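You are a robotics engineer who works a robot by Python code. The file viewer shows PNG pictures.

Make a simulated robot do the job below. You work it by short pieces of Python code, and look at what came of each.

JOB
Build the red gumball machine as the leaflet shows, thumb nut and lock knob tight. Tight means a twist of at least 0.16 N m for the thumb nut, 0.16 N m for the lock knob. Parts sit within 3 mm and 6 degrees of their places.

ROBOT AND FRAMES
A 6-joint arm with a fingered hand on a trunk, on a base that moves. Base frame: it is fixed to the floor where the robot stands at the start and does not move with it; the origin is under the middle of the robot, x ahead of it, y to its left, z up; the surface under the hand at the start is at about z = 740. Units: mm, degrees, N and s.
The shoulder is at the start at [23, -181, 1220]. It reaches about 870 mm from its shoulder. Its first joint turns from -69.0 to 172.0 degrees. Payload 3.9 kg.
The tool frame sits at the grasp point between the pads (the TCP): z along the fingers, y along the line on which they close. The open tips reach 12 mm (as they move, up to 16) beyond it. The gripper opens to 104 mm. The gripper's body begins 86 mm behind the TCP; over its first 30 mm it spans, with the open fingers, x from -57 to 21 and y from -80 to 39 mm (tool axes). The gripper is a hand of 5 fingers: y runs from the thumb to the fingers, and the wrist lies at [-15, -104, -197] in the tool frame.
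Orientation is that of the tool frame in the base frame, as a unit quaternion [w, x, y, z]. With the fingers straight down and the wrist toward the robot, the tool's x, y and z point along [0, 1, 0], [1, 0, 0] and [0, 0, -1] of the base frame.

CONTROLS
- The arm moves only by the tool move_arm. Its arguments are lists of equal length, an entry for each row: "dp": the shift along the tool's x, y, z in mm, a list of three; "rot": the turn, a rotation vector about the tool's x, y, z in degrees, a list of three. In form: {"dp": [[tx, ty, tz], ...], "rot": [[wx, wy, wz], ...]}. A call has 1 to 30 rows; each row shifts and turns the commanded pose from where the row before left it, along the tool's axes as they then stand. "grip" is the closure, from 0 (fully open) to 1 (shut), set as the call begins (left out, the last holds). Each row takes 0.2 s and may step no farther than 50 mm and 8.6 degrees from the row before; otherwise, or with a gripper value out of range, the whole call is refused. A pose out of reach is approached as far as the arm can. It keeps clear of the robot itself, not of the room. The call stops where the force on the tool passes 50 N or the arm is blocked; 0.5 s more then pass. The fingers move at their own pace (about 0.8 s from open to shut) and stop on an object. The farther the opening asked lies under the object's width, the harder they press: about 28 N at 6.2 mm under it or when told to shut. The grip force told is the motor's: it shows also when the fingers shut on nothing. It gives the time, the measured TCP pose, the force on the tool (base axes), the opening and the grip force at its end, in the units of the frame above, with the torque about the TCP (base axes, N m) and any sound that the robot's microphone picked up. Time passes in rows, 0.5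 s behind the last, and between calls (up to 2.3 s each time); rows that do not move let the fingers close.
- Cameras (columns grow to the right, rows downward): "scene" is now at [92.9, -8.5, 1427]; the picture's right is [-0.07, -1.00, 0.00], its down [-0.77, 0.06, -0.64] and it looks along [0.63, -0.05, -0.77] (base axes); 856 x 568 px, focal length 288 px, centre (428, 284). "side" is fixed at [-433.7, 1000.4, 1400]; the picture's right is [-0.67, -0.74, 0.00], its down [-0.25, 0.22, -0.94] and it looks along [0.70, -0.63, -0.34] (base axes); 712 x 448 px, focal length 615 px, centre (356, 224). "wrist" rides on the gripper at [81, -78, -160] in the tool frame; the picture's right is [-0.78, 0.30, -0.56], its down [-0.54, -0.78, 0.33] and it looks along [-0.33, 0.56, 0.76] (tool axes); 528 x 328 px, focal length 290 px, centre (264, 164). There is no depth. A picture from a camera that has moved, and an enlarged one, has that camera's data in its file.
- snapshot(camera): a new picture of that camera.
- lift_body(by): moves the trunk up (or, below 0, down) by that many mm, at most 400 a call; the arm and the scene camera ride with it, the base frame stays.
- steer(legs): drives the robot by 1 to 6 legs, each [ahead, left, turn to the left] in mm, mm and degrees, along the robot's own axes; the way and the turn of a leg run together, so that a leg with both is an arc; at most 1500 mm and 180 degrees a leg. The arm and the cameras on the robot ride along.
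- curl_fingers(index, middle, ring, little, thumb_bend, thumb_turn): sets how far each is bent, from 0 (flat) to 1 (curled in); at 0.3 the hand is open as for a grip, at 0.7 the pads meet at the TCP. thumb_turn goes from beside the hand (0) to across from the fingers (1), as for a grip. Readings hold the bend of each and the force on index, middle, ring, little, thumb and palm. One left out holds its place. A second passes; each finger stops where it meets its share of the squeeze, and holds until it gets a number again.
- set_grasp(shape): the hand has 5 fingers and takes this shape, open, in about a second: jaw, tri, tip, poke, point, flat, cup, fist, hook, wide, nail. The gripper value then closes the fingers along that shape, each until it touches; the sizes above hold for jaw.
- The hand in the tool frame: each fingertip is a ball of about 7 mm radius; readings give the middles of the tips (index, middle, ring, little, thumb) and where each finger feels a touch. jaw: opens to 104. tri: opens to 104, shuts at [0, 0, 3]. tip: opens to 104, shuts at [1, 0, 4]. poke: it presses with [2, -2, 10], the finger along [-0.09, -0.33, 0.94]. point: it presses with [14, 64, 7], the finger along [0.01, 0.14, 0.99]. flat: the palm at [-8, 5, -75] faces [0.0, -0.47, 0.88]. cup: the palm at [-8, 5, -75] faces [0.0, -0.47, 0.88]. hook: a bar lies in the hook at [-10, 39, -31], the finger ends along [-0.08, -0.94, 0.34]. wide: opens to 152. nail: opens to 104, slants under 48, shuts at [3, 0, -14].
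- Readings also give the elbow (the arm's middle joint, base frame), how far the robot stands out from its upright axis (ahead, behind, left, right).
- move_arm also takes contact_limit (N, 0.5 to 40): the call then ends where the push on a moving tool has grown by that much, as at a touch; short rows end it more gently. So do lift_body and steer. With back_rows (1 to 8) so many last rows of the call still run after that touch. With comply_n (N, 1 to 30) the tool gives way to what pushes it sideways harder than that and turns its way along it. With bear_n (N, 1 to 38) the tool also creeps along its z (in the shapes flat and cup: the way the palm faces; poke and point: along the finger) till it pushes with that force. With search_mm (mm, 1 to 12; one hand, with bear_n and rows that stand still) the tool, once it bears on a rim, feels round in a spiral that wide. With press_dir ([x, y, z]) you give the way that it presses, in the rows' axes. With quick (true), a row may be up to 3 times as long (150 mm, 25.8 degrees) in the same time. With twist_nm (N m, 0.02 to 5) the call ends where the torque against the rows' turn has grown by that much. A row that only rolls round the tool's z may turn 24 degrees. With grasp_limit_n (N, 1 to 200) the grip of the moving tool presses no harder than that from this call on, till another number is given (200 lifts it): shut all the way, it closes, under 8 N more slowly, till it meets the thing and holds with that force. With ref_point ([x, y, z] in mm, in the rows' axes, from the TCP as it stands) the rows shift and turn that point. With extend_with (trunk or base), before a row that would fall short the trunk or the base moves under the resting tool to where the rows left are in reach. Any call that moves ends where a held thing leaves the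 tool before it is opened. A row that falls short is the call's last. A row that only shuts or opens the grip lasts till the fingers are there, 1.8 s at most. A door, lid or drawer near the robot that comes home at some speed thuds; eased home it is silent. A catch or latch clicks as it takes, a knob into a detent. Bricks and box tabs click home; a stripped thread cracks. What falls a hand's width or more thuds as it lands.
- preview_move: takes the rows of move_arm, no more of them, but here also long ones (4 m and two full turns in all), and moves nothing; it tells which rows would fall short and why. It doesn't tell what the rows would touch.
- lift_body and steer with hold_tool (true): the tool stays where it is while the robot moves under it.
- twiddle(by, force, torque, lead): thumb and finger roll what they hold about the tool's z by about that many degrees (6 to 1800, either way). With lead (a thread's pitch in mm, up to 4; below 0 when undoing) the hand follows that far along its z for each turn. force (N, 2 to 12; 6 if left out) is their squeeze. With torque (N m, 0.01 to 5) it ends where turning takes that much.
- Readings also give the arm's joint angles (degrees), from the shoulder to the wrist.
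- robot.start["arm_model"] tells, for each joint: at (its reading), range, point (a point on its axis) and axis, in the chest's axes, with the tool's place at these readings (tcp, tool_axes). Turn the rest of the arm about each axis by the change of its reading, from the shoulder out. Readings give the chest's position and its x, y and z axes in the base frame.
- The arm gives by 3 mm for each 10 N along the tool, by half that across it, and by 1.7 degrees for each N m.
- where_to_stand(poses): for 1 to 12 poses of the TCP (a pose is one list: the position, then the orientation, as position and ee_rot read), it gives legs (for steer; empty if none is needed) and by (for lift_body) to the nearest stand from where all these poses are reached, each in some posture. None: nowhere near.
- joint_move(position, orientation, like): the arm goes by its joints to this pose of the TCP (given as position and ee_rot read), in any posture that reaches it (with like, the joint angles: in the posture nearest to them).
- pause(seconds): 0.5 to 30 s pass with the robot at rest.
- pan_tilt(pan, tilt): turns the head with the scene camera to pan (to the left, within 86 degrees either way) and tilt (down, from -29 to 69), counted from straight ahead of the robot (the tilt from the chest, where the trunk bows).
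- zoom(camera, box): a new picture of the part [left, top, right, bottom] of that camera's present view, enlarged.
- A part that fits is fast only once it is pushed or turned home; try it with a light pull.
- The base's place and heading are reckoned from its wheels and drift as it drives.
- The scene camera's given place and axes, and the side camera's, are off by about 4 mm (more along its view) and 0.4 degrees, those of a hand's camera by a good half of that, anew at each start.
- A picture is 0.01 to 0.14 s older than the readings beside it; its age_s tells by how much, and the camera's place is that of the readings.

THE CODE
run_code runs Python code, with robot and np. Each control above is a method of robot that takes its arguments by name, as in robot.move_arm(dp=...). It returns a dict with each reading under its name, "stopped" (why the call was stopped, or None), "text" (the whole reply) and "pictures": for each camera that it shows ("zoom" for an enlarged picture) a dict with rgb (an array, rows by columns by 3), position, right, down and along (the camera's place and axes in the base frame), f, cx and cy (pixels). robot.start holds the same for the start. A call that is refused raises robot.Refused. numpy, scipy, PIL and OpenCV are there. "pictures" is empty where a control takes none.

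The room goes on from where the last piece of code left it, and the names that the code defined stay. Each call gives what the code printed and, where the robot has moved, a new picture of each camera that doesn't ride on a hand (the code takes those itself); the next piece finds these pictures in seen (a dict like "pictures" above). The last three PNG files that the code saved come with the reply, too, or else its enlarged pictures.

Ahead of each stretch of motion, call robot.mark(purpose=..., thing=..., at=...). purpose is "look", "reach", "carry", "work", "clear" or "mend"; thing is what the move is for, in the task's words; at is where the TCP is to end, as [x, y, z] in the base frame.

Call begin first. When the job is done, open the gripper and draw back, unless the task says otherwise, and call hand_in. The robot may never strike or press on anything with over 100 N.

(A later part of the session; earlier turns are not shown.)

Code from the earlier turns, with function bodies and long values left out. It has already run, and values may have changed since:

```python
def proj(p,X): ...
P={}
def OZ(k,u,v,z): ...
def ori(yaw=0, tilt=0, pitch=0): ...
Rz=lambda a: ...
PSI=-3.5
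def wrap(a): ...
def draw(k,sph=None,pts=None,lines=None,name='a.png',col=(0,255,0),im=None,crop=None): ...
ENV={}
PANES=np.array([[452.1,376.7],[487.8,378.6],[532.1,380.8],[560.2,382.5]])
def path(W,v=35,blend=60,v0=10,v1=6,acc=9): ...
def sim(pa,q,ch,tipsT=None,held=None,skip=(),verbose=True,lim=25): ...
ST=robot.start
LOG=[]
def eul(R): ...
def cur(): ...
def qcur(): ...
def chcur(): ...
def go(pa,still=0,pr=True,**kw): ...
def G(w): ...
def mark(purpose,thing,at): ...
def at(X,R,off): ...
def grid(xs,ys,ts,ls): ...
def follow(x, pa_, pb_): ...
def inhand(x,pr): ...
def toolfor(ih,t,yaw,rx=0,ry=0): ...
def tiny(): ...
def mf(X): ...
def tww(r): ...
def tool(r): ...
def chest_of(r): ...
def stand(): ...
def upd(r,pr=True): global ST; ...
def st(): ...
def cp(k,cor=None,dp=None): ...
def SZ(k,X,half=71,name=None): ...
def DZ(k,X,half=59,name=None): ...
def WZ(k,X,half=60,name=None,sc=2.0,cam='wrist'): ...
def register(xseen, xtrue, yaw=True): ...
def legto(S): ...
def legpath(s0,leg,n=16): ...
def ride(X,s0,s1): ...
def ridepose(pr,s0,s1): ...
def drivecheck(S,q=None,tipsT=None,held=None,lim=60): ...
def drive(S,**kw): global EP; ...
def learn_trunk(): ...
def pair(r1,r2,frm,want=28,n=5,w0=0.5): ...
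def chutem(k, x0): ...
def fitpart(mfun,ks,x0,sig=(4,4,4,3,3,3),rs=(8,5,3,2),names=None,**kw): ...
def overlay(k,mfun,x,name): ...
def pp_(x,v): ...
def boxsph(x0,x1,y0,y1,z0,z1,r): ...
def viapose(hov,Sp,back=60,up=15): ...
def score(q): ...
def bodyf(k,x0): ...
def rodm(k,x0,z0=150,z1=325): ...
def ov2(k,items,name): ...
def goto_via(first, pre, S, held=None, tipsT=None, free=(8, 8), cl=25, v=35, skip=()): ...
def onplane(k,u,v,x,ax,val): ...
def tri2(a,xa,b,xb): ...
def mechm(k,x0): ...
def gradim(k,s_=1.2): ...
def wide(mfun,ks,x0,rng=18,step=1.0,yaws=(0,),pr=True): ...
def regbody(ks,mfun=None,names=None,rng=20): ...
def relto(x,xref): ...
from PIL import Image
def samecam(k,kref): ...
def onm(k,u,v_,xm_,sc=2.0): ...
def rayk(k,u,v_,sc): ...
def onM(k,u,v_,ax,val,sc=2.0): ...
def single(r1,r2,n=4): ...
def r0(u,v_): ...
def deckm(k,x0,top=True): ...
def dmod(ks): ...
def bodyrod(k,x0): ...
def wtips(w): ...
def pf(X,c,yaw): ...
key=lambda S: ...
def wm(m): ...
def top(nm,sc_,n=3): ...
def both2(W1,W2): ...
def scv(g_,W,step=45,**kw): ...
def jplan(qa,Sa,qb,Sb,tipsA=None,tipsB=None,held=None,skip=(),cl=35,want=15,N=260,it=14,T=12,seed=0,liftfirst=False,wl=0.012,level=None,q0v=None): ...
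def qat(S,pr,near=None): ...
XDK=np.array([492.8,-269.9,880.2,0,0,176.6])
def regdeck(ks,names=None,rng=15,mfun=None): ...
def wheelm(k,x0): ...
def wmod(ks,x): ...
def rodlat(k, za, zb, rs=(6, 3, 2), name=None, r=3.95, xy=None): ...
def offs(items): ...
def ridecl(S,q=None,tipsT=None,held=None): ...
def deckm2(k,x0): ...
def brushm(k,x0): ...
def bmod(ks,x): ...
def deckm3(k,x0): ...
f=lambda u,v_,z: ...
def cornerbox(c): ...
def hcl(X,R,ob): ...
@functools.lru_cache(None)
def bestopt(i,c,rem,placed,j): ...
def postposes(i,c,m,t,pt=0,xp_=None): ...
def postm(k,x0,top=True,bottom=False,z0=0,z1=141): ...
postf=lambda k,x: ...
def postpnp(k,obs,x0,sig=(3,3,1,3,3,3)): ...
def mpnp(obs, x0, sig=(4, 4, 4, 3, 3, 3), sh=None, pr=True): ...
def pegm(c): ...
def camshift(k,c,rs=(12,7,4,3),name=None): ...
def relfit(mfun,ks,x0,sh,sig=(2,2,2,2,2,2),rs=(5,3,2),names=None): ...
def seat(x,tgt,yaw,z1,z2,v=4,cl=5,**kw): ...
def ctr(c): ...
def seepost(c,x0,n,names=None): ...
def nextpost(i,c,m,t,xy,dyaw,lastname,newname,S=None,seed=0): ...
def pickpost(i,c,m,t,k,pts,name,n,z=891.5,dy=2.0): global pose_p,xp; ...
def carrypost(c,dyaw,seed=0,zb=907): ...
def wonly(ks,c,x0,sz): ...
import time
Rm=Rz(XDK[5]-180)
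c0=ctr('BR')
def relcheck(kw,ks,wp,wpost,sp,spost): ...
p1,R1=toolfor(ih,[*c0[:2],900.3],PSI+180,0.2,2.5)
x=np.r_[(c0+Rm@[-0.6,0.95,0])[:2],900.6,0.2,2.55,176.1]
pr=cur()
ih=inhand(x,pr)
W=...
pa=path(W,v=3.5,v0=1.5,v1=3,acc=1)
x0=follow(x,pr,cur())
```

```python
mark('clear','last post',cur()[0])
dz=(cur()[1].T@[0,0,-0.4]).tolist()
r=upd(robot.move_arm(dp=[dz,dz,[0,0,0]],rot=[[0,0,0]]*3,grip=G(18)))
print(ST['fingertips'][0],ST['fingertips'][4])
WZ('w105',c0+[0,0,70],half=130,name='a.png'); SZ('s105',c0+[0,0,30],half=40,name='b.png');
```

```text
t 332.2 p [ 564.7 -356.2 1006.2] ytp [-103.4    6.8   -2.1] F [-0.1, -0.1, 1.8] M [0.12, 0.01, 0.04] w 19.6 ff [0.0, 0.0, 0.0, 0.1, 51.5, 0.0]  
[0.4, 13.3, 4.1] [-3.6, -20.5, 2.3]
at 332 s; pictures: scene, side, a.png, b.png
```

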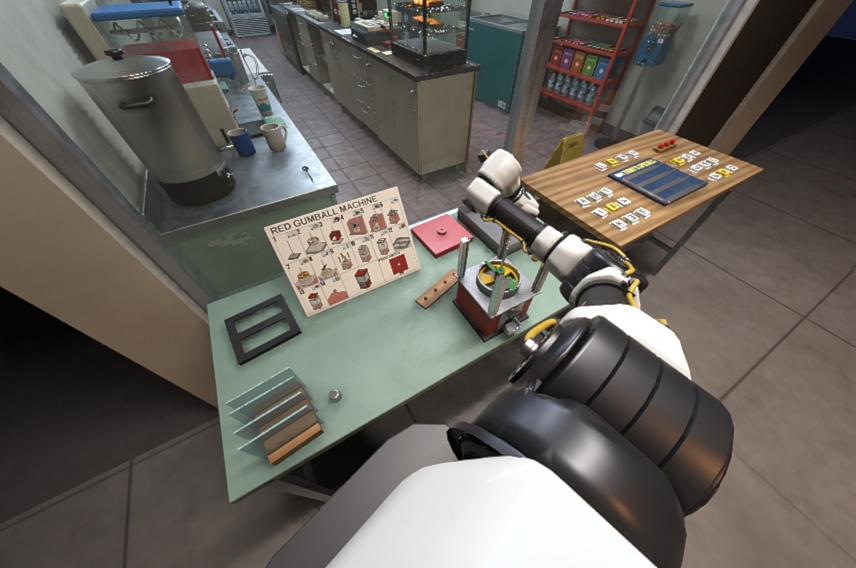

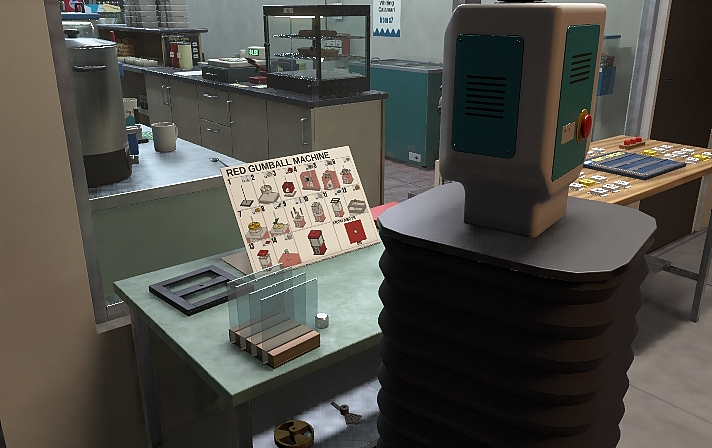

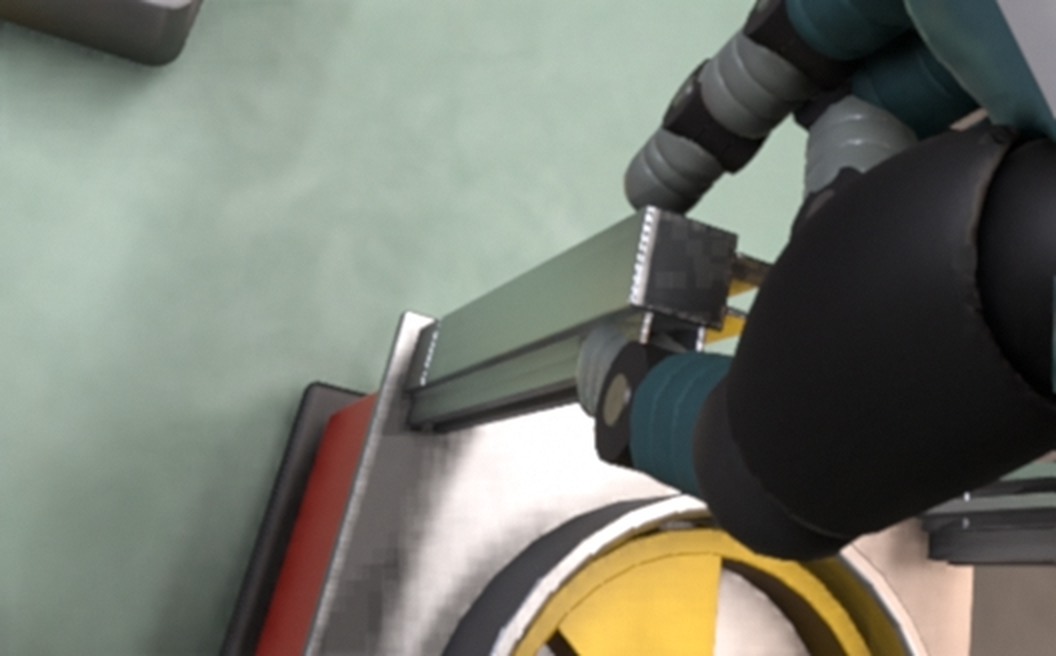

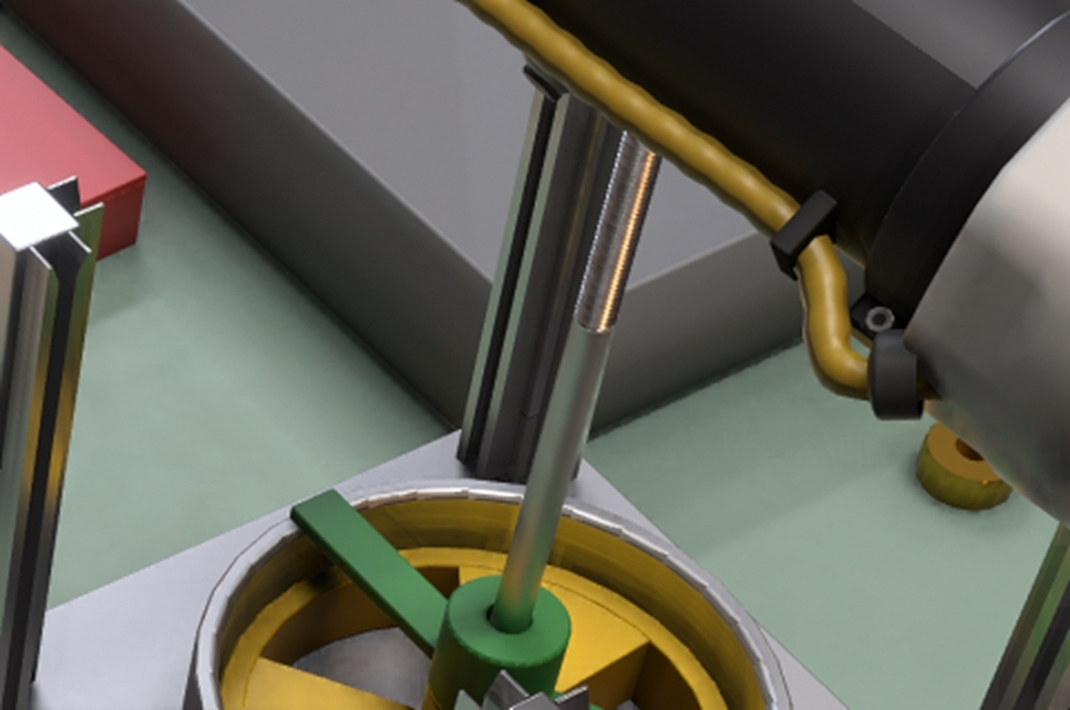

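```python
print(ST['bend'],ST['touch'] if 'touch' in ST else '', qcur())
for l in LOG[-14:]:
    if 'bend' in l: print(l['width'],l['bend'])
p_,Rc=cur(); th=p_+Rc@np.array([-2.5,-19.5,2.5]); print(th, mf(th))
tp=np.array(ST['fingertips'],float); tp[0,1]=35
for a in (-45,-35,-25,-15,15,25,35,45):
    pq,Rq=th+Rz(a)@(p_-th),Rz(a)@Rc
    pa=path([cur(),(pq,Rq)],v=20); o=sim(pa,qcur(),chcur(),tp,verbose=False,lim=40); print(a,'err %.1f'%o['err'],o['q'].round(),o['marg'].min().round(),o['arm'],o['hand'])
```

```text
[0.64, 1.0, 1.0, 1.0, 0.59, 1.0] [None, None, None, None, [-3.1, -20.0, 0.0]] [  8.2  60.3  82.5  24.1 -98.8 107. ]
13.6 [0.67, 1.0, 1.0, 1.0, 0.63, 1.0]
43.2 [0.53, 0.93, 0.95, 0.96, 0.53, 1.0]
43.1 [0.53, 0.93, 0.95, 0.96, 0.53, 1.0]
43.1 [0.53, 0.93, 0.95, 0.96, 0.53, 1.0]
43.1 [0.53, 0.93, 0.95, 0.96, 0.53, 1.0]
43.1 [0.53, 0.93, 0.95, 0.96, 0.53, 1.0]
14.8 [0.65, 0.99, 1.0, 1.0, 0.62, 1.0]
10.3 [0.67, 1.0, 1.0, 1.0, 0.63, 1.0]
9.8 [0.67, 1.0, 1.0, 1.0, 0.63, 1.0]
10.3 [0.67, 1.0, 1.0, 1.0, 0.63, 1.0]
10.3 [0.67, 1.0, 1.0, 1.0, 0.63, 1.0]
10.3 [0.67, 1.0, 1.0, 1.0, 0.63, 1.0]
10.3 [0.67, 1.0, 1.0, 1.0, 0.63, 1.0]
19.6 [0.64, 1.0, 1.0, 1.0, 0.59, 1.0]
[ 567.16 -336.65 1004.13] [  78.25  -61.96 1004.13]
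-45 err 13.0 [  37.   45.   54.    3. -115.  127.] 0.0 {} {'rod': 26.5}
-35 err 1.1 [  31.   47.   62.    6. -115.  121.] 0.0 {} {'rod': 31.0}
-25 err 0.0 [  25.   50.   68.   10. -112.  116.] 3.0 {} {'rod': 33.8}
-15 err 0.0 [  19.   53.   74.   15. -108.  111.] 7.0 {} {'rod': 35.4}
15 err 0.0 [ -5.  71.  88.  36. -84. 104.] 16.0 {} {'rod': 33.2}
25 err 10.9 [-16.  80.  91.  44. -72. 104.] 16.0 {} {'rod': 32.9}
35 err 51.5 [-13.  75.  92.  42. -70.  93.] 16.0 {} {'rod': 32.6}
45 err 65.5 [-10.  74.  92.  45. -66.  80.] 16.0 {} {'rod': 32.2}
at 332 s; pictures: none, as the robot has not moved
```

```python
mark('mend','last post',cur()[0]+[0,8,0])
r=upd(robot.curl_fingers(index=0.5)); print(ST['fingertips'][0],ST['fingertips'][4])
Rc=cur()[1]; dirp=Rm@np.array([0,1.,0]); d1=(Rc.T@(dirp*1.2+[0,0,-0.25])).tolist()
r=upd(robot.move_arm(dp=[d1]*7,rot=[[0,0,0]]*7,contact_limit=4)); print(ST['fingertips'][4])
r=upd(robot.pause(seconds=1.5)); print(ST['fingertips'][4])
WZ('w106',c0+[0,0,70],half=130,name='a.png'); SZ('s106',c0+[0,0,30],half=40,name='b.png');
```

```text
t 333.4 p [ 564.6 -356.1 1006.1] ytp [-103.4    6.8   -2.1] F [-0.7, -0.5, 3.5] M [0.12, 0.04, 0.04] w 37.6 ff [0.1, 0.1, 0.0, 0.1, 51.7, 0.1]  {'mean force': [-0.29, 0.18, 2.55]}
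[5.2, 31.6, 4.7] [-3.6, -20.5, 2.3]
t 335.1 p [ 563.3 -349.8 1005.3] ytp [-103.6    6.9   -2. ] F [-1.0, -2.4, 3.8] M [0.06, 0.03, 0.04] w 35.1 ff [0.0, 0.1, 0.1, 0.1, 51.0, 0.0]  
[-2.5, -16.7, 1.1]
t 336.6 p [ 563.5 -349.3 1005.1] ytp [-103.6    6.9   -2. ] F [0.8, -1.3, 3.9] M [0.07, 0.02, 0.0] w 34.6 ff [0.0, 0.1, 0.0, 0.1, 51.5, 0.0]  {'mean force': [-0.32, -0.73, 3.66]}
[-2.9, -16.4, 1.3]
at 337 s; pictures: scene, side, a.png, b.png
```

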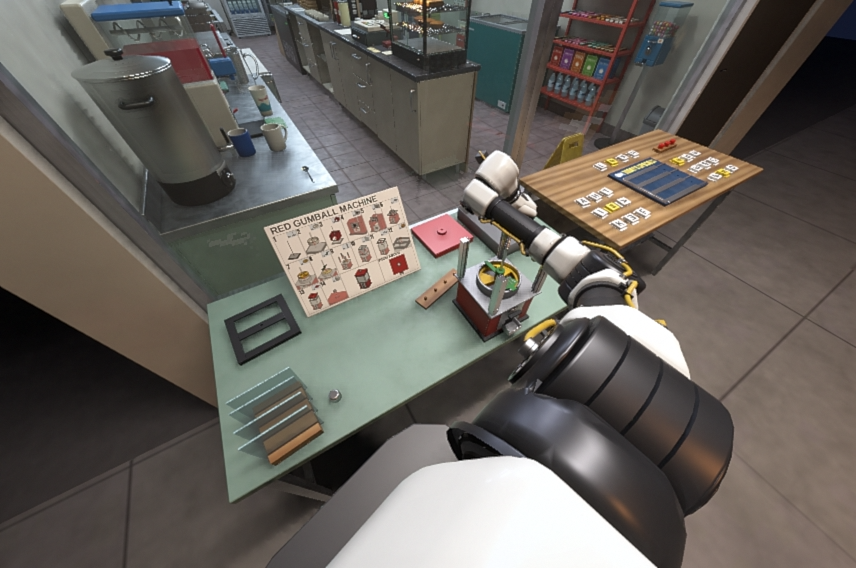

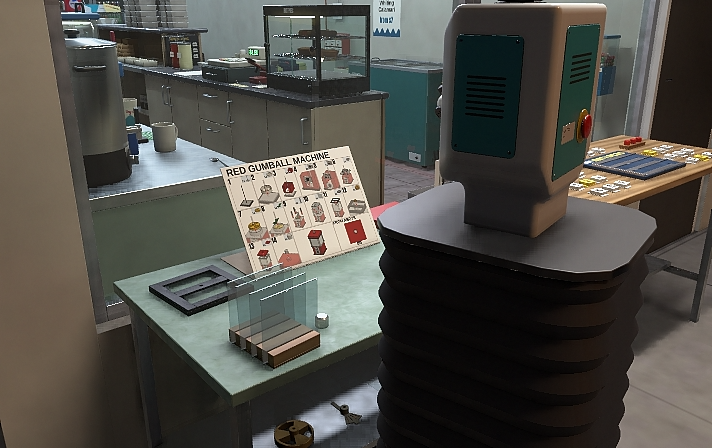

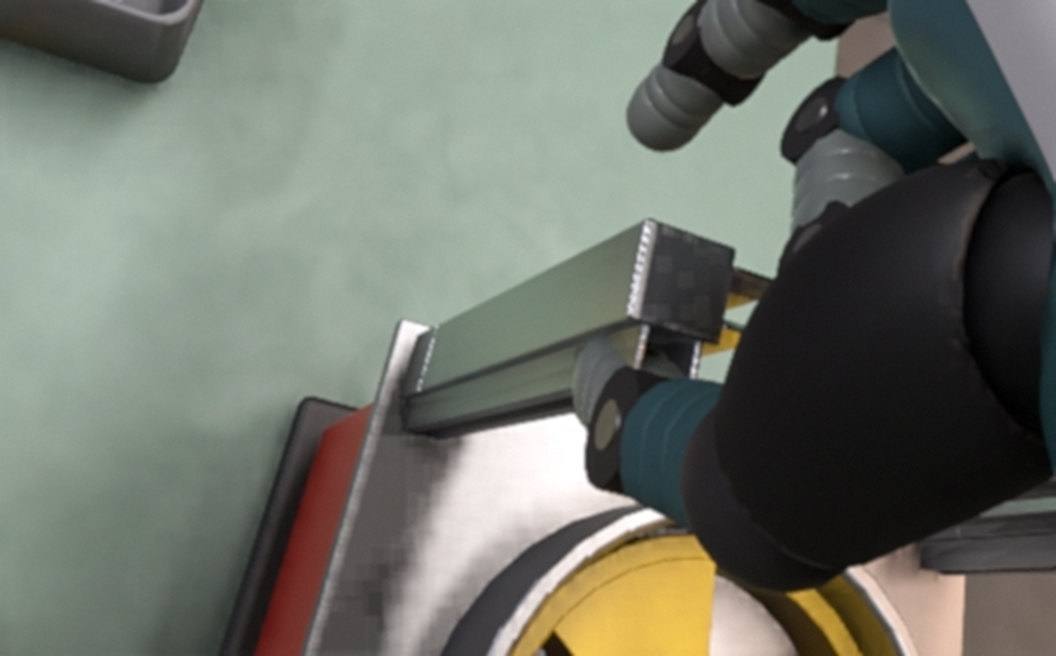

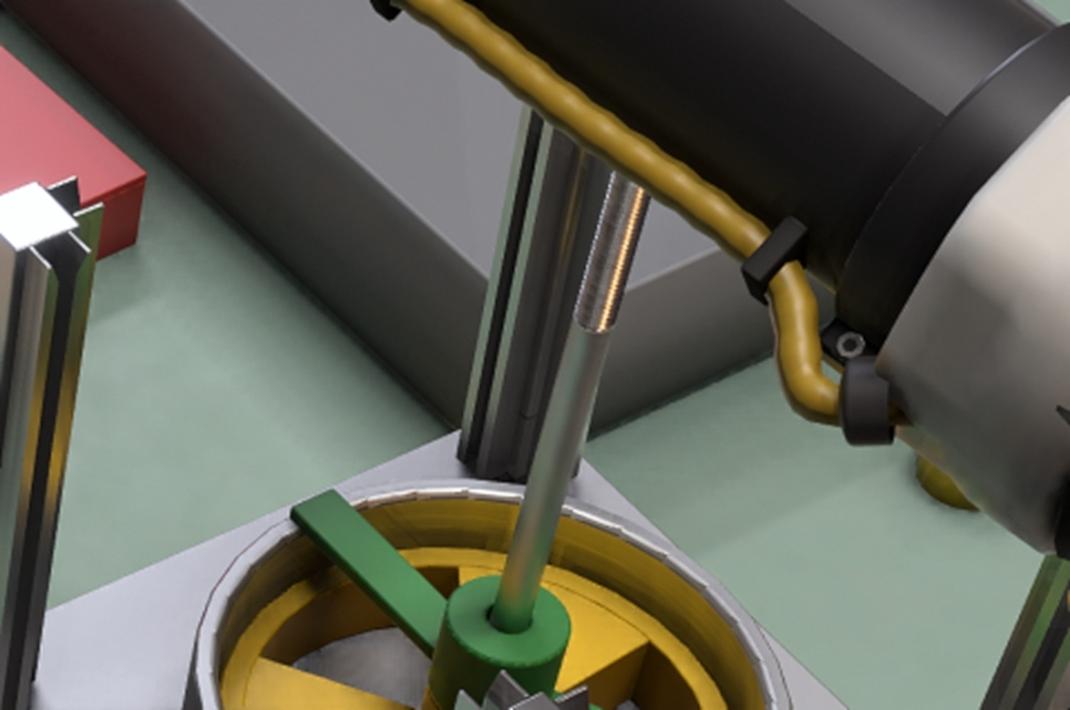

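```python
def posttop(k,corner,top,x0=None):
    Xw=c0+Rm@np.array([11.8,-11.8,0.]); shw=OZ(k,*corner,880.2)-Xw
    A=np.array([Rm.T@(OZ(k,*u,1021.5)-shw-c0) for u in top]); d=(A[2]+A[3]-A[0]-A[1]); print('shift',shw,'top',A.mean(0)[:2],'yaw %.1f'%wrap(np.degrees(np.arctan2(d[1],d[0]))-180),np.linalg.norm(A-np.roll(A,1,0),axis=1))
posttop('w105',(407,311),[(656,207),(641,305),(723,330),(737,234)])
posttop('w106',(402,321),[(655,221),(639,320),(720,344),(735,249)])
import cv2
def diffim(a,b,name):
    A=np.asarray(P[a]['rgb'],float);B=np.asarray(P[b]['rgb'],float); D=np.clip(np.abs(A*B.mean()/A.mean()-B).sum(2)*3,0,255).astype(np.uint8); Image.fromarray(D).save(name)
diffim('s105','s106','a.png')
```

```text
shift [-1.19 -1.46  0.  ] top [0.04 4.25] yaw 0.3 [14.15 15.14 13.71 15.18]
shift [-0.62 -0.58  0.  ] top [-0.26  7.35] yaw 0.2 [14.02 15.42 13.51 15.16]
at 337 s; pictures: a.png
```

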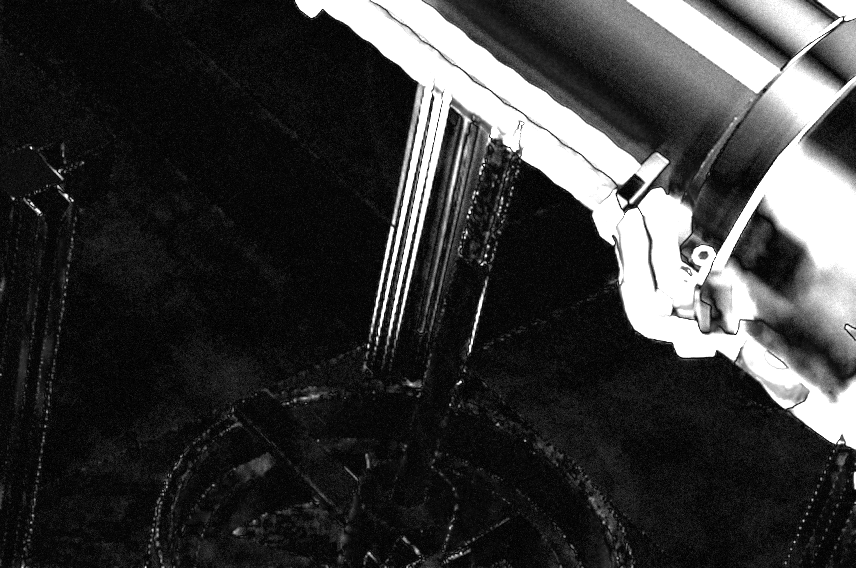

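```python
p_,Rc=cur(); th=p_+Rc@np.array([-2.5,-16.5,1.5])
def tws(a,pull,dz=0): return th+dirp*pull+[0,0,dz]+Rz(a)@(p_-th),Rz(a)@Rc
pa=path([cur(),(*tws(-6,5),2),tws(-20,6)],v=22,v0=6,v1=10); sim(pa,qcur(),chcur(),ST['fingertips'])
r=go(pa,contact_limit=8); print(ST['fingertips'][4])
WZ('w107',c0+[0,0,70],half=130,name='a.png'); SZ('s107',c0+[0,0,30],half=40,name='b.png');
```

```text
rows 7 err 0.0 dq 2 |q6| 100 self 168 marg [ 75.  74.  61. 141.   3.  57.] end [  22.   51.   73.   12. -112.  115.] {'arm': {}, 'hand': {}}
t 338.6 p [ 559.1 -339.2 1003.3] ytp [-123.7    6.6   -2. ] F [-0.3, 0.2, 0.3] M [-0.02, 0.01, 0.0] w 32.5 ff [0.0, 0.0, 0.0, 0.0, 0.0, 0.1]  
[-2.0, -14.9, 0.8]
at 339 s; pictures: scene, side, a.png, b.png
```

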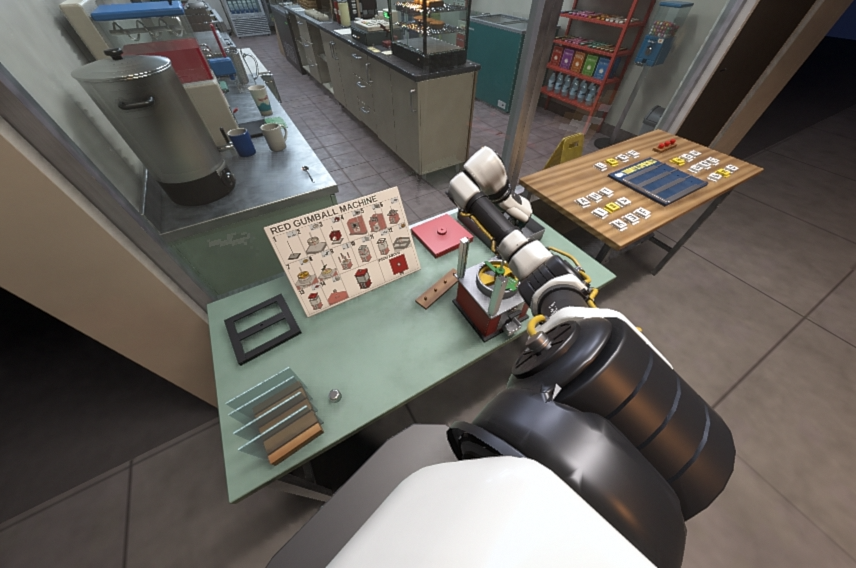

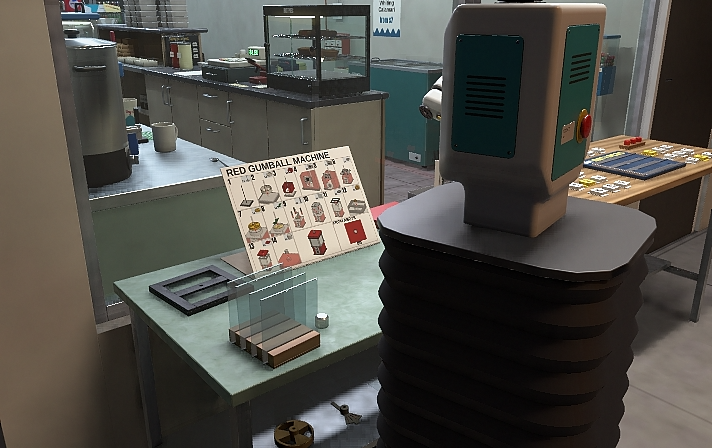

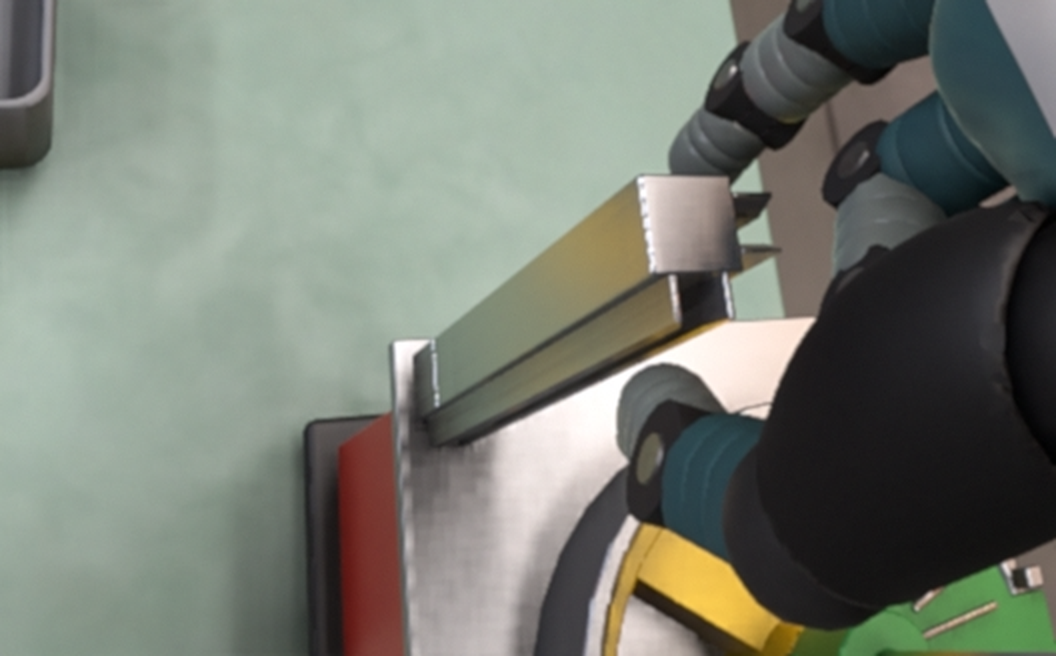

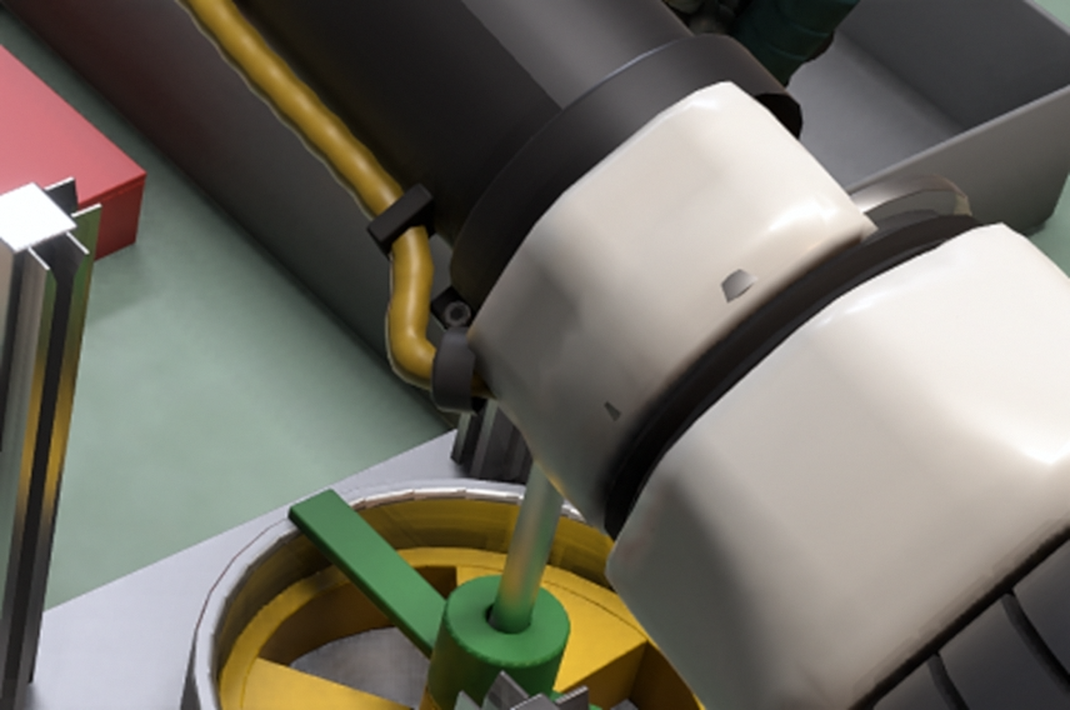

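```python
posttop('w107',(393,341),[(640,175),(649,272),(740,270),(729,176)])
WZ('w107b',c0+[0,0,141],half=45,name='a.png'); WZ('w107c',c0+[0,0,0],half=40,name='b.png')
p_,Rc=cur()
for i in (0,4): print(Rm.T@(p_+Rc@np.array(ST['fingertips'][i])-c0))
diffim('s106','s107','c.png')
```

```text
shift [-1.92 -0.74  0.  ] top [0.25 0.44] yaw -0.2 [15.39 15.02 15.33 15.17]
[-18.79 -17.09 117.93]
[ -1.99  26.79 122.6 ]
at 339 s; pictures: a.png, b.png, c.png
```

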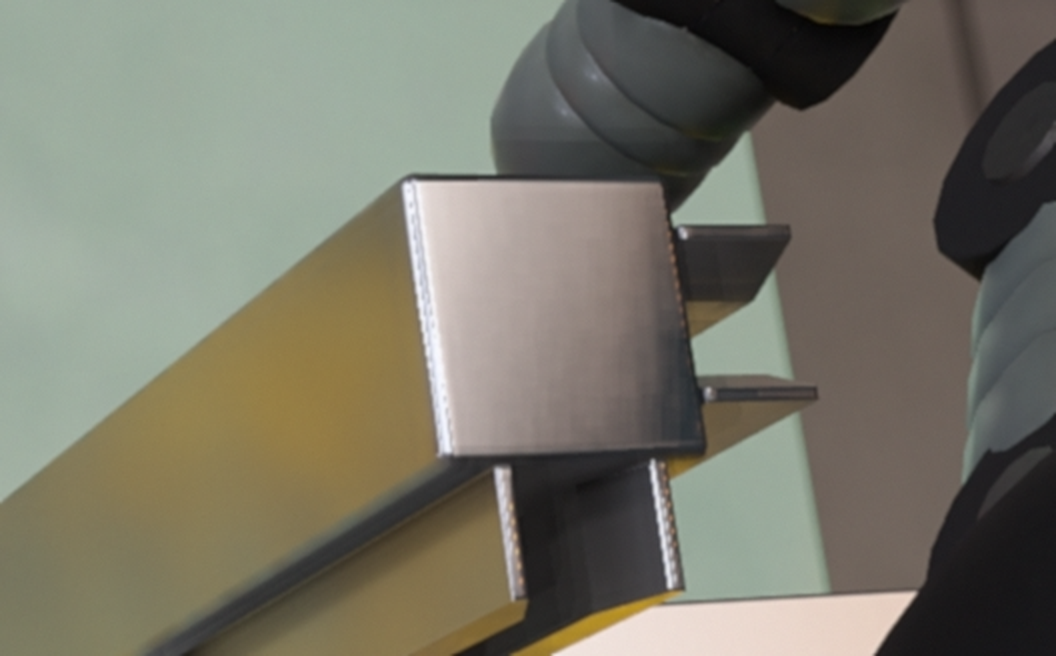

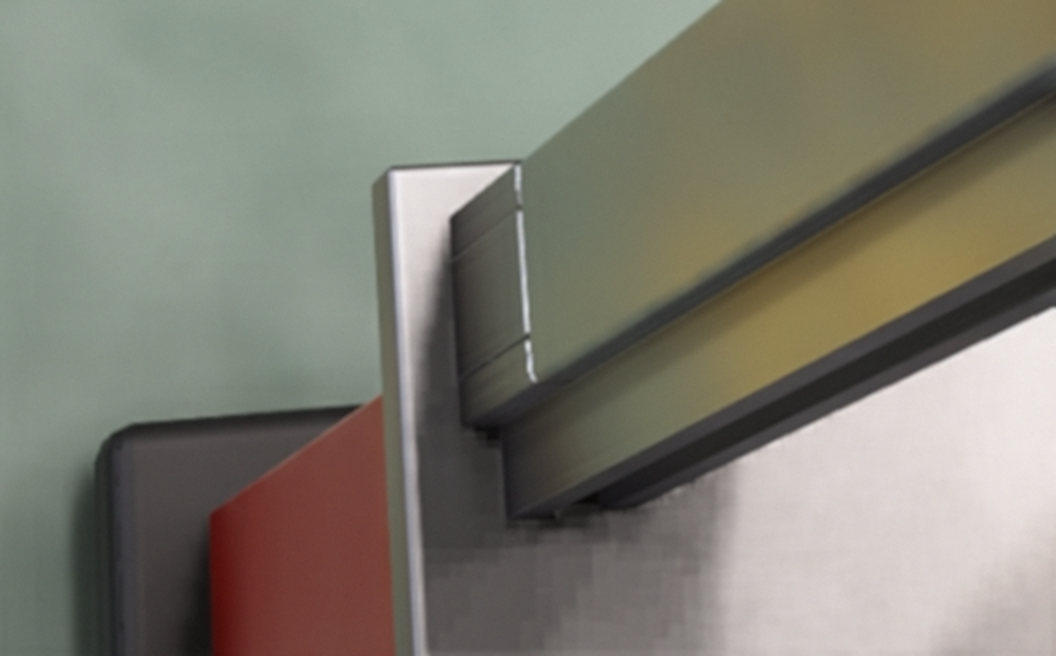

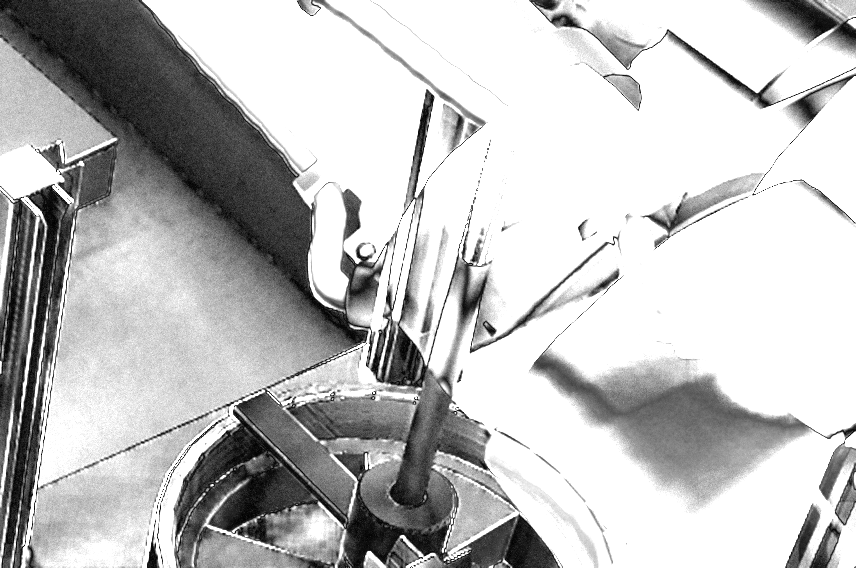

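```python
ENV['cpostBR']=cornerbox('BR')
t0=time.time()
g=grid(range(-120,101,30),range(60,561,35),range(-30,76,6),[40,96,130]); KG=key(g); IX={k:i for i,k in enumerate(KG)}; print(len(g))
PTR=np.array([0,-0.5,3.5])
SIDE={'F':((-78.2,0),0),'B':((78.2,0),0),'L':((0,78.2),-90),'R':((0,-78.2),-90)}
def sidec(s_): return XDK[:3]+Rm@[*SIDE[s_][0],0]
RES={}
for t_ in (-15,0,15):
    for pt_ in (-5,5):
        for fl in (0,180):
            for i in range(4):
                R=ori(3+fl,t_,pt_); X=np.r_[PANES[i][:2],873]; RES['p',i,fl,t_,pt_]=scv(g,[(at(X+[0,0,50],R,PTR),R),(at(X,R,PTR),R)])
            for s_ in SIDE:
                R=ori(PSI+SIDE[s_][1]+fl,t_,pt_); X=sidec(s_)+[0,0,129]; RES[s_,fl,t_,pt_]=scv(g,[(at(X+[0,0,155],R,PTR),R),(at(X,R,PTR),R)])
print(time.time()-t0)
for s_ in SIDE:
    L=[]
    for t_ in (-15,0,15):
        for pt_ in (-5,5):
            for fl in (0,180):
                for f2 in (0,180):
                    for i in range(4):
                        m_=np.minimum(RES['p',i,fl,t_,pt_],RES[s_,f2,t_,pt_]); j=m_.argmax()
                        if m_[j]>3: L.append((m_[j],i,fl,f2,t_,pt_,g[j],(m_>10).sum()))
    L.sort(key=lambda x:-x[0]); print(s_)
    for l in L[:8]: print('  %.0f'%l[0],l[1:])
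```

```text
6102
92.1695818901062
F
  14 (3, 0, 0, 15, -5, array([-90., 375.,  12.,  96.]), np.int64(4))
  14 (3, 0, 0, 15, 5, array([-120.,  375.,   12.,   40.]), np.int64(2))
  14 (3, 0, 0, -15, -5, array([-120.,  445.,   12.,   96.]), np.int64(2))
  13 (3, 0, 0, 0, -5, array([-90., 410.,  12.,  96.]), np.int64(6))
  12 (2, 0, 0, -15, -5, array([-120.,  445.,   12.,   96.]), np.int64(1))
  12 (2, 0, 0, 15, -5, array([-120.,  340.,   12.,  130.]), np.int64(3))
  11 (2, 0, 0, 0, -5, array([-120.,  375.,   12.,  130.]), np.int64(2))
  9 (3, 0, 0, 0, 5, array([-120.,  410.,    6.,  130.]), np.int64(0))
B
  19 (3, 0, 0, -15, -5, array([-120.,  305.,   30.,   96.]), np.int64(5))
  17 (2, 0, 0, -15, -5, array([-120.,  305.,   30.,   96.]), np.int64(3))
  14 (3, 0, 0, -15, 5, array([-120.,  340.,   24.,   96.]), np.int64(5))
  14 (3, 0, 0, 15, -5, array([-90., 235.,  24., 130.]), np.int64(7))
  13 (3, 0, 0, 15, 5, array([-120.,  235.,   24.,   96.]), np.int64(5))
  13 (3, 0, 0, 0, 5, array([-120.,  270.,   24.,  130.]), np.int64(4))
  12 (3, 0, 0, 0, -5, array([-90., 270.,  24., 130.]), np.int64(6))
  11 (2, 0, 0, 15, -5, array([-120.,  200.,   24.,   96.]), np.int64(1))
L
  27 (3, 0, 0, 15, 5, array([-30., 550.,  12.,  40.]), np.int64(41))
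  27 (2, 0, 0, 15, 5, array([-30., 550.,  12.,  40.]), np.int64(18))
  27 (3, 0, 0, 15, -5, array([-90., 480.,  18.,  96.]), np.int64(66))
  26 (2, 0, 0, 15, -5, array([-90., 480.,  18.,  40.]), np.int64(41))
  25 (1, 0, 0, 15, 5, array([-90., 515.,  18.,  40.]), np.int64(14))
  23 (0, 0, 0, 15, 5, array([-90., 515.,  18.,  40.]), np.int64(13))
  23 (1, 0, 0, 15, -5, array([-90., 480.,  18.,  40.]), np.int64(16))
  20 (0, 0, 0, 15, -5, array([-60., 515.,  18., 130.]), np.int64(14))
R
  17 (3, 0, 0, 15, -5, array([-90., 340.,  18.,  40.]), np.int64(14))
  16 (3, 0, 0, 0, -5, array([-120.,  270.,   30.,   96.]), np.int64(10))
  16 (2, 0, 0, 0, -5, array([-120.,  270.,   30.,   96.]), np.int64(5))
  14 (2, 0, 0, 15, -5, array([-120.,  305.,   18.,   96.]), np.int64(5))
  13 (3, 0, 0, 15, 5, array([-120.,  340.,   18.,   40.]), np.int64(6))
  13 (3, 0, 0, 0, 5, array([-120.,  270.,   24.,  130.]), np.int64(5))
  11 (3, 0, 0, -15, 5, array([-120.,  235.,   36.,   96.]), np.int64(3))
  11 (2, 0, 0, -15, 5, array([-120.,  235.,   36.,   40.]), np.int64(1))
at 339 s; pictures: none, as the robot has not moved
```

```python
import itertools
t0=time.time()
g=grid(range(-240,-59,30),range(240,561,40),range(6,43,4),[40,96]); KG=key(g); IX={k:i for i,k in enumerate(KG)}; print(len(g))
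TP=[(t_,pt_) for t_ in (-15,0,15,25) for pt_ in (-5,0,5)]
RP=np.zeros((4,len(TP),len(g))); RS=np.zeros((4,len(TP),len(g)))
for j,(t_,pt_) in enumerate(TP):
    for i in range(4):
        R=ori(3,t_,pt_); X=np.r_[PANES[i][:2],873]; RP[i,j]=scv(g,[(at(X+[0,0,140],R,PTR),R),(at(X,R,PTR),R)],step=70)
    for i,s_ in enumerate(SIDE):
        R=ori(PSI+SIDE[s_][1],t_,pt_); X=sidec(s_)+[0,0,129]; RS[i,j]=scv(g,[(at(X+[0,0,155],R,PTR),R),(at(X,R,PTR),R)],step=70)
print(time.time()-t0)
M=np.minimum(RP[:,None],RS[None]); Mb=M.max(2); Ma=M.argmax(2)
L=[]
for pm in itertools.permutations(range(4)):
    m_=np.min([Mb[i,pm[i]] for i in range(4)],0)
    for j in np.argsort(-m_)[:5]: L.append((m_[j],g[j],''.join('FBLR'[k] for k in pm),[(TP[Ma[i,pm[i],j]],round(Mb[i,pm[i],j])) for i in range(4)]))
L.sort(key=lambda x:-x[0])
for l in L[:14]: print('%.0f'%l[0],*l[1:])
```

```text
1260
35.0311918258667
0 [-240.  240.    6.   40.] FBLR [((-15, -5), 0), ((-15, -5), 0), ((-15, -5), 0), ((-15, -5), 0)]
0 [-240.  240.    6.   96.] FBLR [((-15, -5), 0), ((-15, -5), 0), ((-15, -5), 0), ((-15, -5), 0)]
0 [-240.  240.   10.   40.] FBLR [((25, 5), 3), ((-15, -5), 0), ((-15, -5), 0), ((-15, -5), 0)]
0 [-240.  240.   10.   96.] FBLR [((-15, -5), 0), ((-15, -5), 0), ((-15, -5), 0), ((-15, -5), 0)]
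0 [-240.  240.   14.   40.] FBLR [((25, 5), 7), ((-15, -5), 0), ((-15, -5), 0), ((-15, -5), 0)]
0 [-240.  240.    6.   40.] FBRL [((-15, -5), 0), ((-15, -5), 0), ((-15, -5), 0), ((-15, -5), 0)]
0 [-240.  240.    6.   96.] FBRL [((-15, -5), 0), ((-15, -5), 0), ((-15, -5), 0), ((-15, -5), 0)]
0 [-240.  240.   10.   40.] FBRL [((25, 5), 3), ((-15, -5), 0), ((-15, -5), 0), ((-15, -5), 0)]
0 [-240.  240.   10.   96.] FBRL [((-15, -5), 0), ((-15, -5), 0), ((-15, -5), 0), ((-15, -5), 0)]
0 [-240.  240.   14.   40.] FBRL [((25, 5), 7), ((-15, -5), 0), ((-15, -5), 0), ((-15, -5), 0)]
0 [-240.  240.    6.   40.] FLBR [((-15, -5), 0), ((-15, -5), 0), ((-15, -5), 0), ((-15, -5), 0)]
0 [-240.  240.    6.   96.] FLBR [((-15, -5), 0), ((-15, -5), 0), ((-15, -5), 0), ((-15, -5), 0)]
0 [-240.  240.   10.   40.] FLBR [((25, 5), 3), ((-15, -5), 0), ((-15, -5), 0), ((-15, -5), 0)]
0 [-240.  240.   10.   96.] FLBR [((-15, -5), 0), ((-15, -5), 0), ((-15, -5), 0), ((-15, -5), 0)]
at 339 s; pictures: none, as the robot has not moved
```

```python
for i in range(4):
    for k,s_ in enumerate('FBLR'):
        js=np.argsort(-Mb[i,k])[:3]; print(i,s_,' | '.join('%.0f %s %s'%(Mb[i,k,j],g[j].astype(int).tolist(),TP[Ma[i,k,j]]) for j in js), (Mb[i,k]>14).sum())
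# heading ranges at a few places
sh_=(7,9,10,2)
for xi,yi in ((4,2),(4,4),(5,3),(5,5),(3,3),(6,3)):
    print('place',g.reshape(*sh_,4)[xi,yi,0,1],'headings',g.reshape(*sh_,4)[xi,yi,:,1,2])
    print(np.vstack([RP.max(1).reshape(4,*sh_)[:,xi,yi,:,1],RS.max(1).reshape(4,*sh_)[:,xi,yi,:,1]]).round().astype(int))
```

```text
0 F 17 [-240, 240, 22, 96] (25, 0) | 16 [-240, 240, 22, 40] (25, 0) | 16 [-210, 280, 22, 96] (15, -5) 10
0 B 12 [-180, 240, 34, 40] (-15, 0) | 12 [-210, 240, 38, 40] (-15, 5) | 12 [-210, 240, 38, 96] (-15, 5) 0
0 L 33 [-210, 400, 26, 40] (25, 5) | 32 [-240, 360, 30, 40] (25, 5) | 31 [-180, 440, 22, 40] (25, 5) 150
0 R 20 [-240, 240, 30, 40] (25, 5) | 20 [-210, 240, 26, 40] (25, -5) | 19 [-240, 240, 26, 40] (25, 5) 11
1 F 19 [-210, 400, 22, 96] (-15, 0) | 18 [-240, 240, 22, 40] (25, 0) | 17 [-210, 320, 22, 96] (0, -5) 24
1 B 16 [-180, 240, 34, 96] (-15, 0) | 15 [-180, 240, 34, 40] (-15, 0) | 15 [-210, 240, 38, 96] (-15, 5) 3
1 L 33 [-210, 400, 26, 40] (25, 5) | 32 [-240, 360, 30, 40] (25, 5) | 31 [-180, 440, 22, 40] (25, 5) 206
1 R 26 [-240, 240, 30, 40] (25, 5) | 23 [-210, 280, 26, 40] (25, 5) | 22 [-210, 240, 26, 96] (25, -5) 30
2 F 18 [-210, 280, 18, 40] (25, 5) | 17 [-210, 360, 18, 40] (0, 5) | 17 [-180, 360, 18, 96] (0, -5) 14
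2 B 19 [-180, 240, 34, 40] (-15, 0) | 16 [-150, 240, 30, 96] (0, 0) | 16 [-180, 280, 34, 96] (-15, 5) 5
2 L 33 [-150, 440, 18, 96] (25, 0) | 33 [-210, 400, 26, 40] (25, 5) | 32 [-240, 360, 30, 40] (25, 5) 239
2 R 26 [-240, 240, 30, 40] (25, 5) | 25 [-210, 280, 26, 40] (25, 5) | 24 [-150, 320, 22, 96] (25, -5) 54
3 F 16 [-150, 360, 14, 40] (15, 5) | 16 [-150, 320, 14, 40] (25, 0) | 15 [-150, 400, 14, 96] (0, 5) 13
3 B 18 [-150, 240, 30, 96] (0, 0) | 17 [-150, 280, 30, 40] (-15, 0) | 15 [-120, 280, 26, 96] (0, 0) 6
3 L 34 [-120, 480, 14, 40] (25, 5) | 34 [-150, 440, 18, 96] (25, 5) | 33 [-210, 400, 26, 40] (25, 5) 231
3 R 25 [-210, 280, 26, 40] (25, 5) | 25 [-120, 360, 18, 40] (25, 0) | 24 [-150, 320, 22, 96] (25, -5) 61
place [-120.  320.    6.   96.] headings [ 6. 10. 14. 18. 22. 26. 30. 34. 38. 42.]
[[ 0  0  0  0  0  0  0 12 24 22]
 [ 0  0  0  1  0  0  3 19 30 28]
 [ 6 10 14 12 14 14 19 27 33 36]
 [ 8 11 16 20 25 27 31 33 37 42]
 [28 22 14  0  0  0  0  0  0  0]
 [ 0  0  0 19 28 21  7  0  0  0]
 [19 16 14 13  8  8  4  0  0  0]
 [25 32 35 29 25  0  0  0  0  0]]
place [-120.  400.    6.   96.] headings [ 6. 10. 14. 18. 22. 26. 30. 34. 38. 42.]
[[ 0  0  0  0  3 20 24 23 19 17]
 [ 0  0  0  0 10 24 32 29 27 24]
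 [15 18 16 18 24 30 36 37 36 34]
 [16 20 25 29 33 33 39 43 43 38]
 [32 25 20  0  0  0  0  0  0  0]
 [ 0  0  0  0  0  0  0  0  0  0]
 [29 26 24 25 18 16 13  0  0  0]
 [ 0  0  0  0  0  0  0  0  0  0]]
place [-90. 360.   6.  96.] headings [ 6. 10. 14. 18. 22. 26. 30. 34. 38. 42.]
[[ 0  0  0  0  0  0 12 18 17 13]
 [ 0  0  0  0  0  0 17 25 22 20]
 [ 4  3  2  1  0 10 23 31 31 28]
 [10 14 12 12 13 20 28 33 37 35]
 [25 18  0  0  0  0  0  0  0  0]
 [ 0  0  0 18 21 18  0  0  0  0]
 [18 16 16 11 10  6  2  0  0  0]
 [25 32 29 28 18  0  0  0  0  0]]
place [-90. 440.   6.  96.] headings [ 6. 10. 14. 18. 22. 26. 30. 34. 38. 42.]
[[ 0  0  0  6 21 19 17 15 14 11]
 [ 0  0  0  8 23 27 25 22 19 17]
 [ 4  5  9 18 28 35 34 31 28 26]
 [20 21 22 27 31 37 38 38 35 29]
 [31 18  8  0  0  0  0  0  0  0]
 [ 0  0  0  0  0  0  0  0  0  0]
 [29 27 27 21 20 17  0  0  0  0]
 [ 0  0  0  0  0  0  0  0  0  0]]
place [-150.  360.    6.   96.] headings [ 6. 10. 14. 18. 22. 26. 30. 34. 38. 42.]
[[ 0  0  0  0  0  5 21 30 27 25]
 [10  9  9  8  8 16 26 33 35 32]
 [12 16 21 25 30 33 33 38 43 42]
 [12 17 21 26 30 34 39 41 44 47]
 [35 29 24  0  0  0  0  0  0  0]
 [ 0  0  0  0  0  0  0  0  0  0]
 [29 26 23 21 22 18 14 11  0  0]
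 [ 0  0  0  0  0  0  0  0  0  0]]
place [-60. 360.   6.  96.] headings [ 6. 10. 14. 18. 22. 26. 30. 34. 38. 42.]
[[ 0  0  0  0  0  0  3 12 12  8]
 [ 0  0  0  0  0  0 12 19 18 15]
 [ 0  0  0  0  0  0 18 28 25 23]
 [ 3  2  2  0  0  9 22 31 31 28]
 [18 13  0  0  0  0  0  0  0  0]
 [17 28 34 29 25  0  0  0  0  0]
 [14 13  6  2  0  0  0  0  0  0]
 [36 31 29 11 19 12  0  0  0  0]]
at 339 s; pictures: none, as the robot has not moved
```

```python
Q=np.array([[-500,0,0],[-500,300,0],[-500,600,0],[-400,-200,0],[-350,750,0]],float)
for k in P:
    try:
        c=cp(k)
        if c['f']>700: continue
        z=(Q-c['position'])@c['along']; u=proj(c,Q); hh,ww=np.asarray(c['rgb']).shape[:2]
        ok=(z>0)&(u[:,0]>0)&(u[:,0]<ww)&(u[:,1]>0)&(u[:,1]<hh)
        if ok.any(): print(k,ok,c['position'].round(),c['along'].round(2))
    except Exception as e: pass
SZ('s108',[0,0,0],half=428)
for uv in [(856,568),(856,400),(720,568),(0,568),(0,400),(150,568)]: print(uv,OZ('s108',uv[0]*1.25,uv[1]*1.25,0))
print(ST['stands out'], min(l['robot x, y, heading'][0] for l in LOG if 'robot x, y, heading' in l))
```

```text
w45 [ True False False  True False] [ 561. -222. 1312.] [-0.45 -0.36 -0.82]
w47 [ True False False  True False] [ 554. -216. 1294.] [-0.43 -0.38 -0.82]
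w49 [ True False False  True False] [ 556. -216. 1226.] [-0.44 -0.38 -0.81]
w52 [False False False  True False] [ 555. -218. 1095.] [-0.44 -0.38 -0.81]
w53 [False False False  True False] [ 555. -219. 1083.] [-0.45 -0.38 -0.81]
w107 [False False False  True False] [ 649. -312. 1174.] [-0.5  -0.3  -0.81]
(856, 568) [ -838.35 -1084.83     0.  ]
(856, 400) [ -645.12 -1918.36     0.  ]
(720, 568) [-557.69 -656.18    0.  ]
(0, 568) [ 935.2  1623.86   -0.  ]
(0, 400) [1783.33 1783.23    0.  ]
(150, 568) [ 623.2  1147.36    0.  ]
[450.0, 311.0, 284.0, 717.0] -45.3
at 339 s; pictures: none, as the robot has not moved
```

```python
def floorgrid(k,name):
    L=[np.array([[x_,y_,0] for y_ in np.linspace(-800,800,30)]) for x_ in (-300,-600)]+[np.array([[x_,y_,0] for x_ in np.linspace(-900,200,30)]) for y_ in (0,400)]
    draw(k,lines=L,name=name)
floorgrid('w45','a.png')
WZ('w108',[0,0,0],half=264); floorgrid('w108','b.png')
```

```text
at 339 s; pictures: a.png, b.png
```

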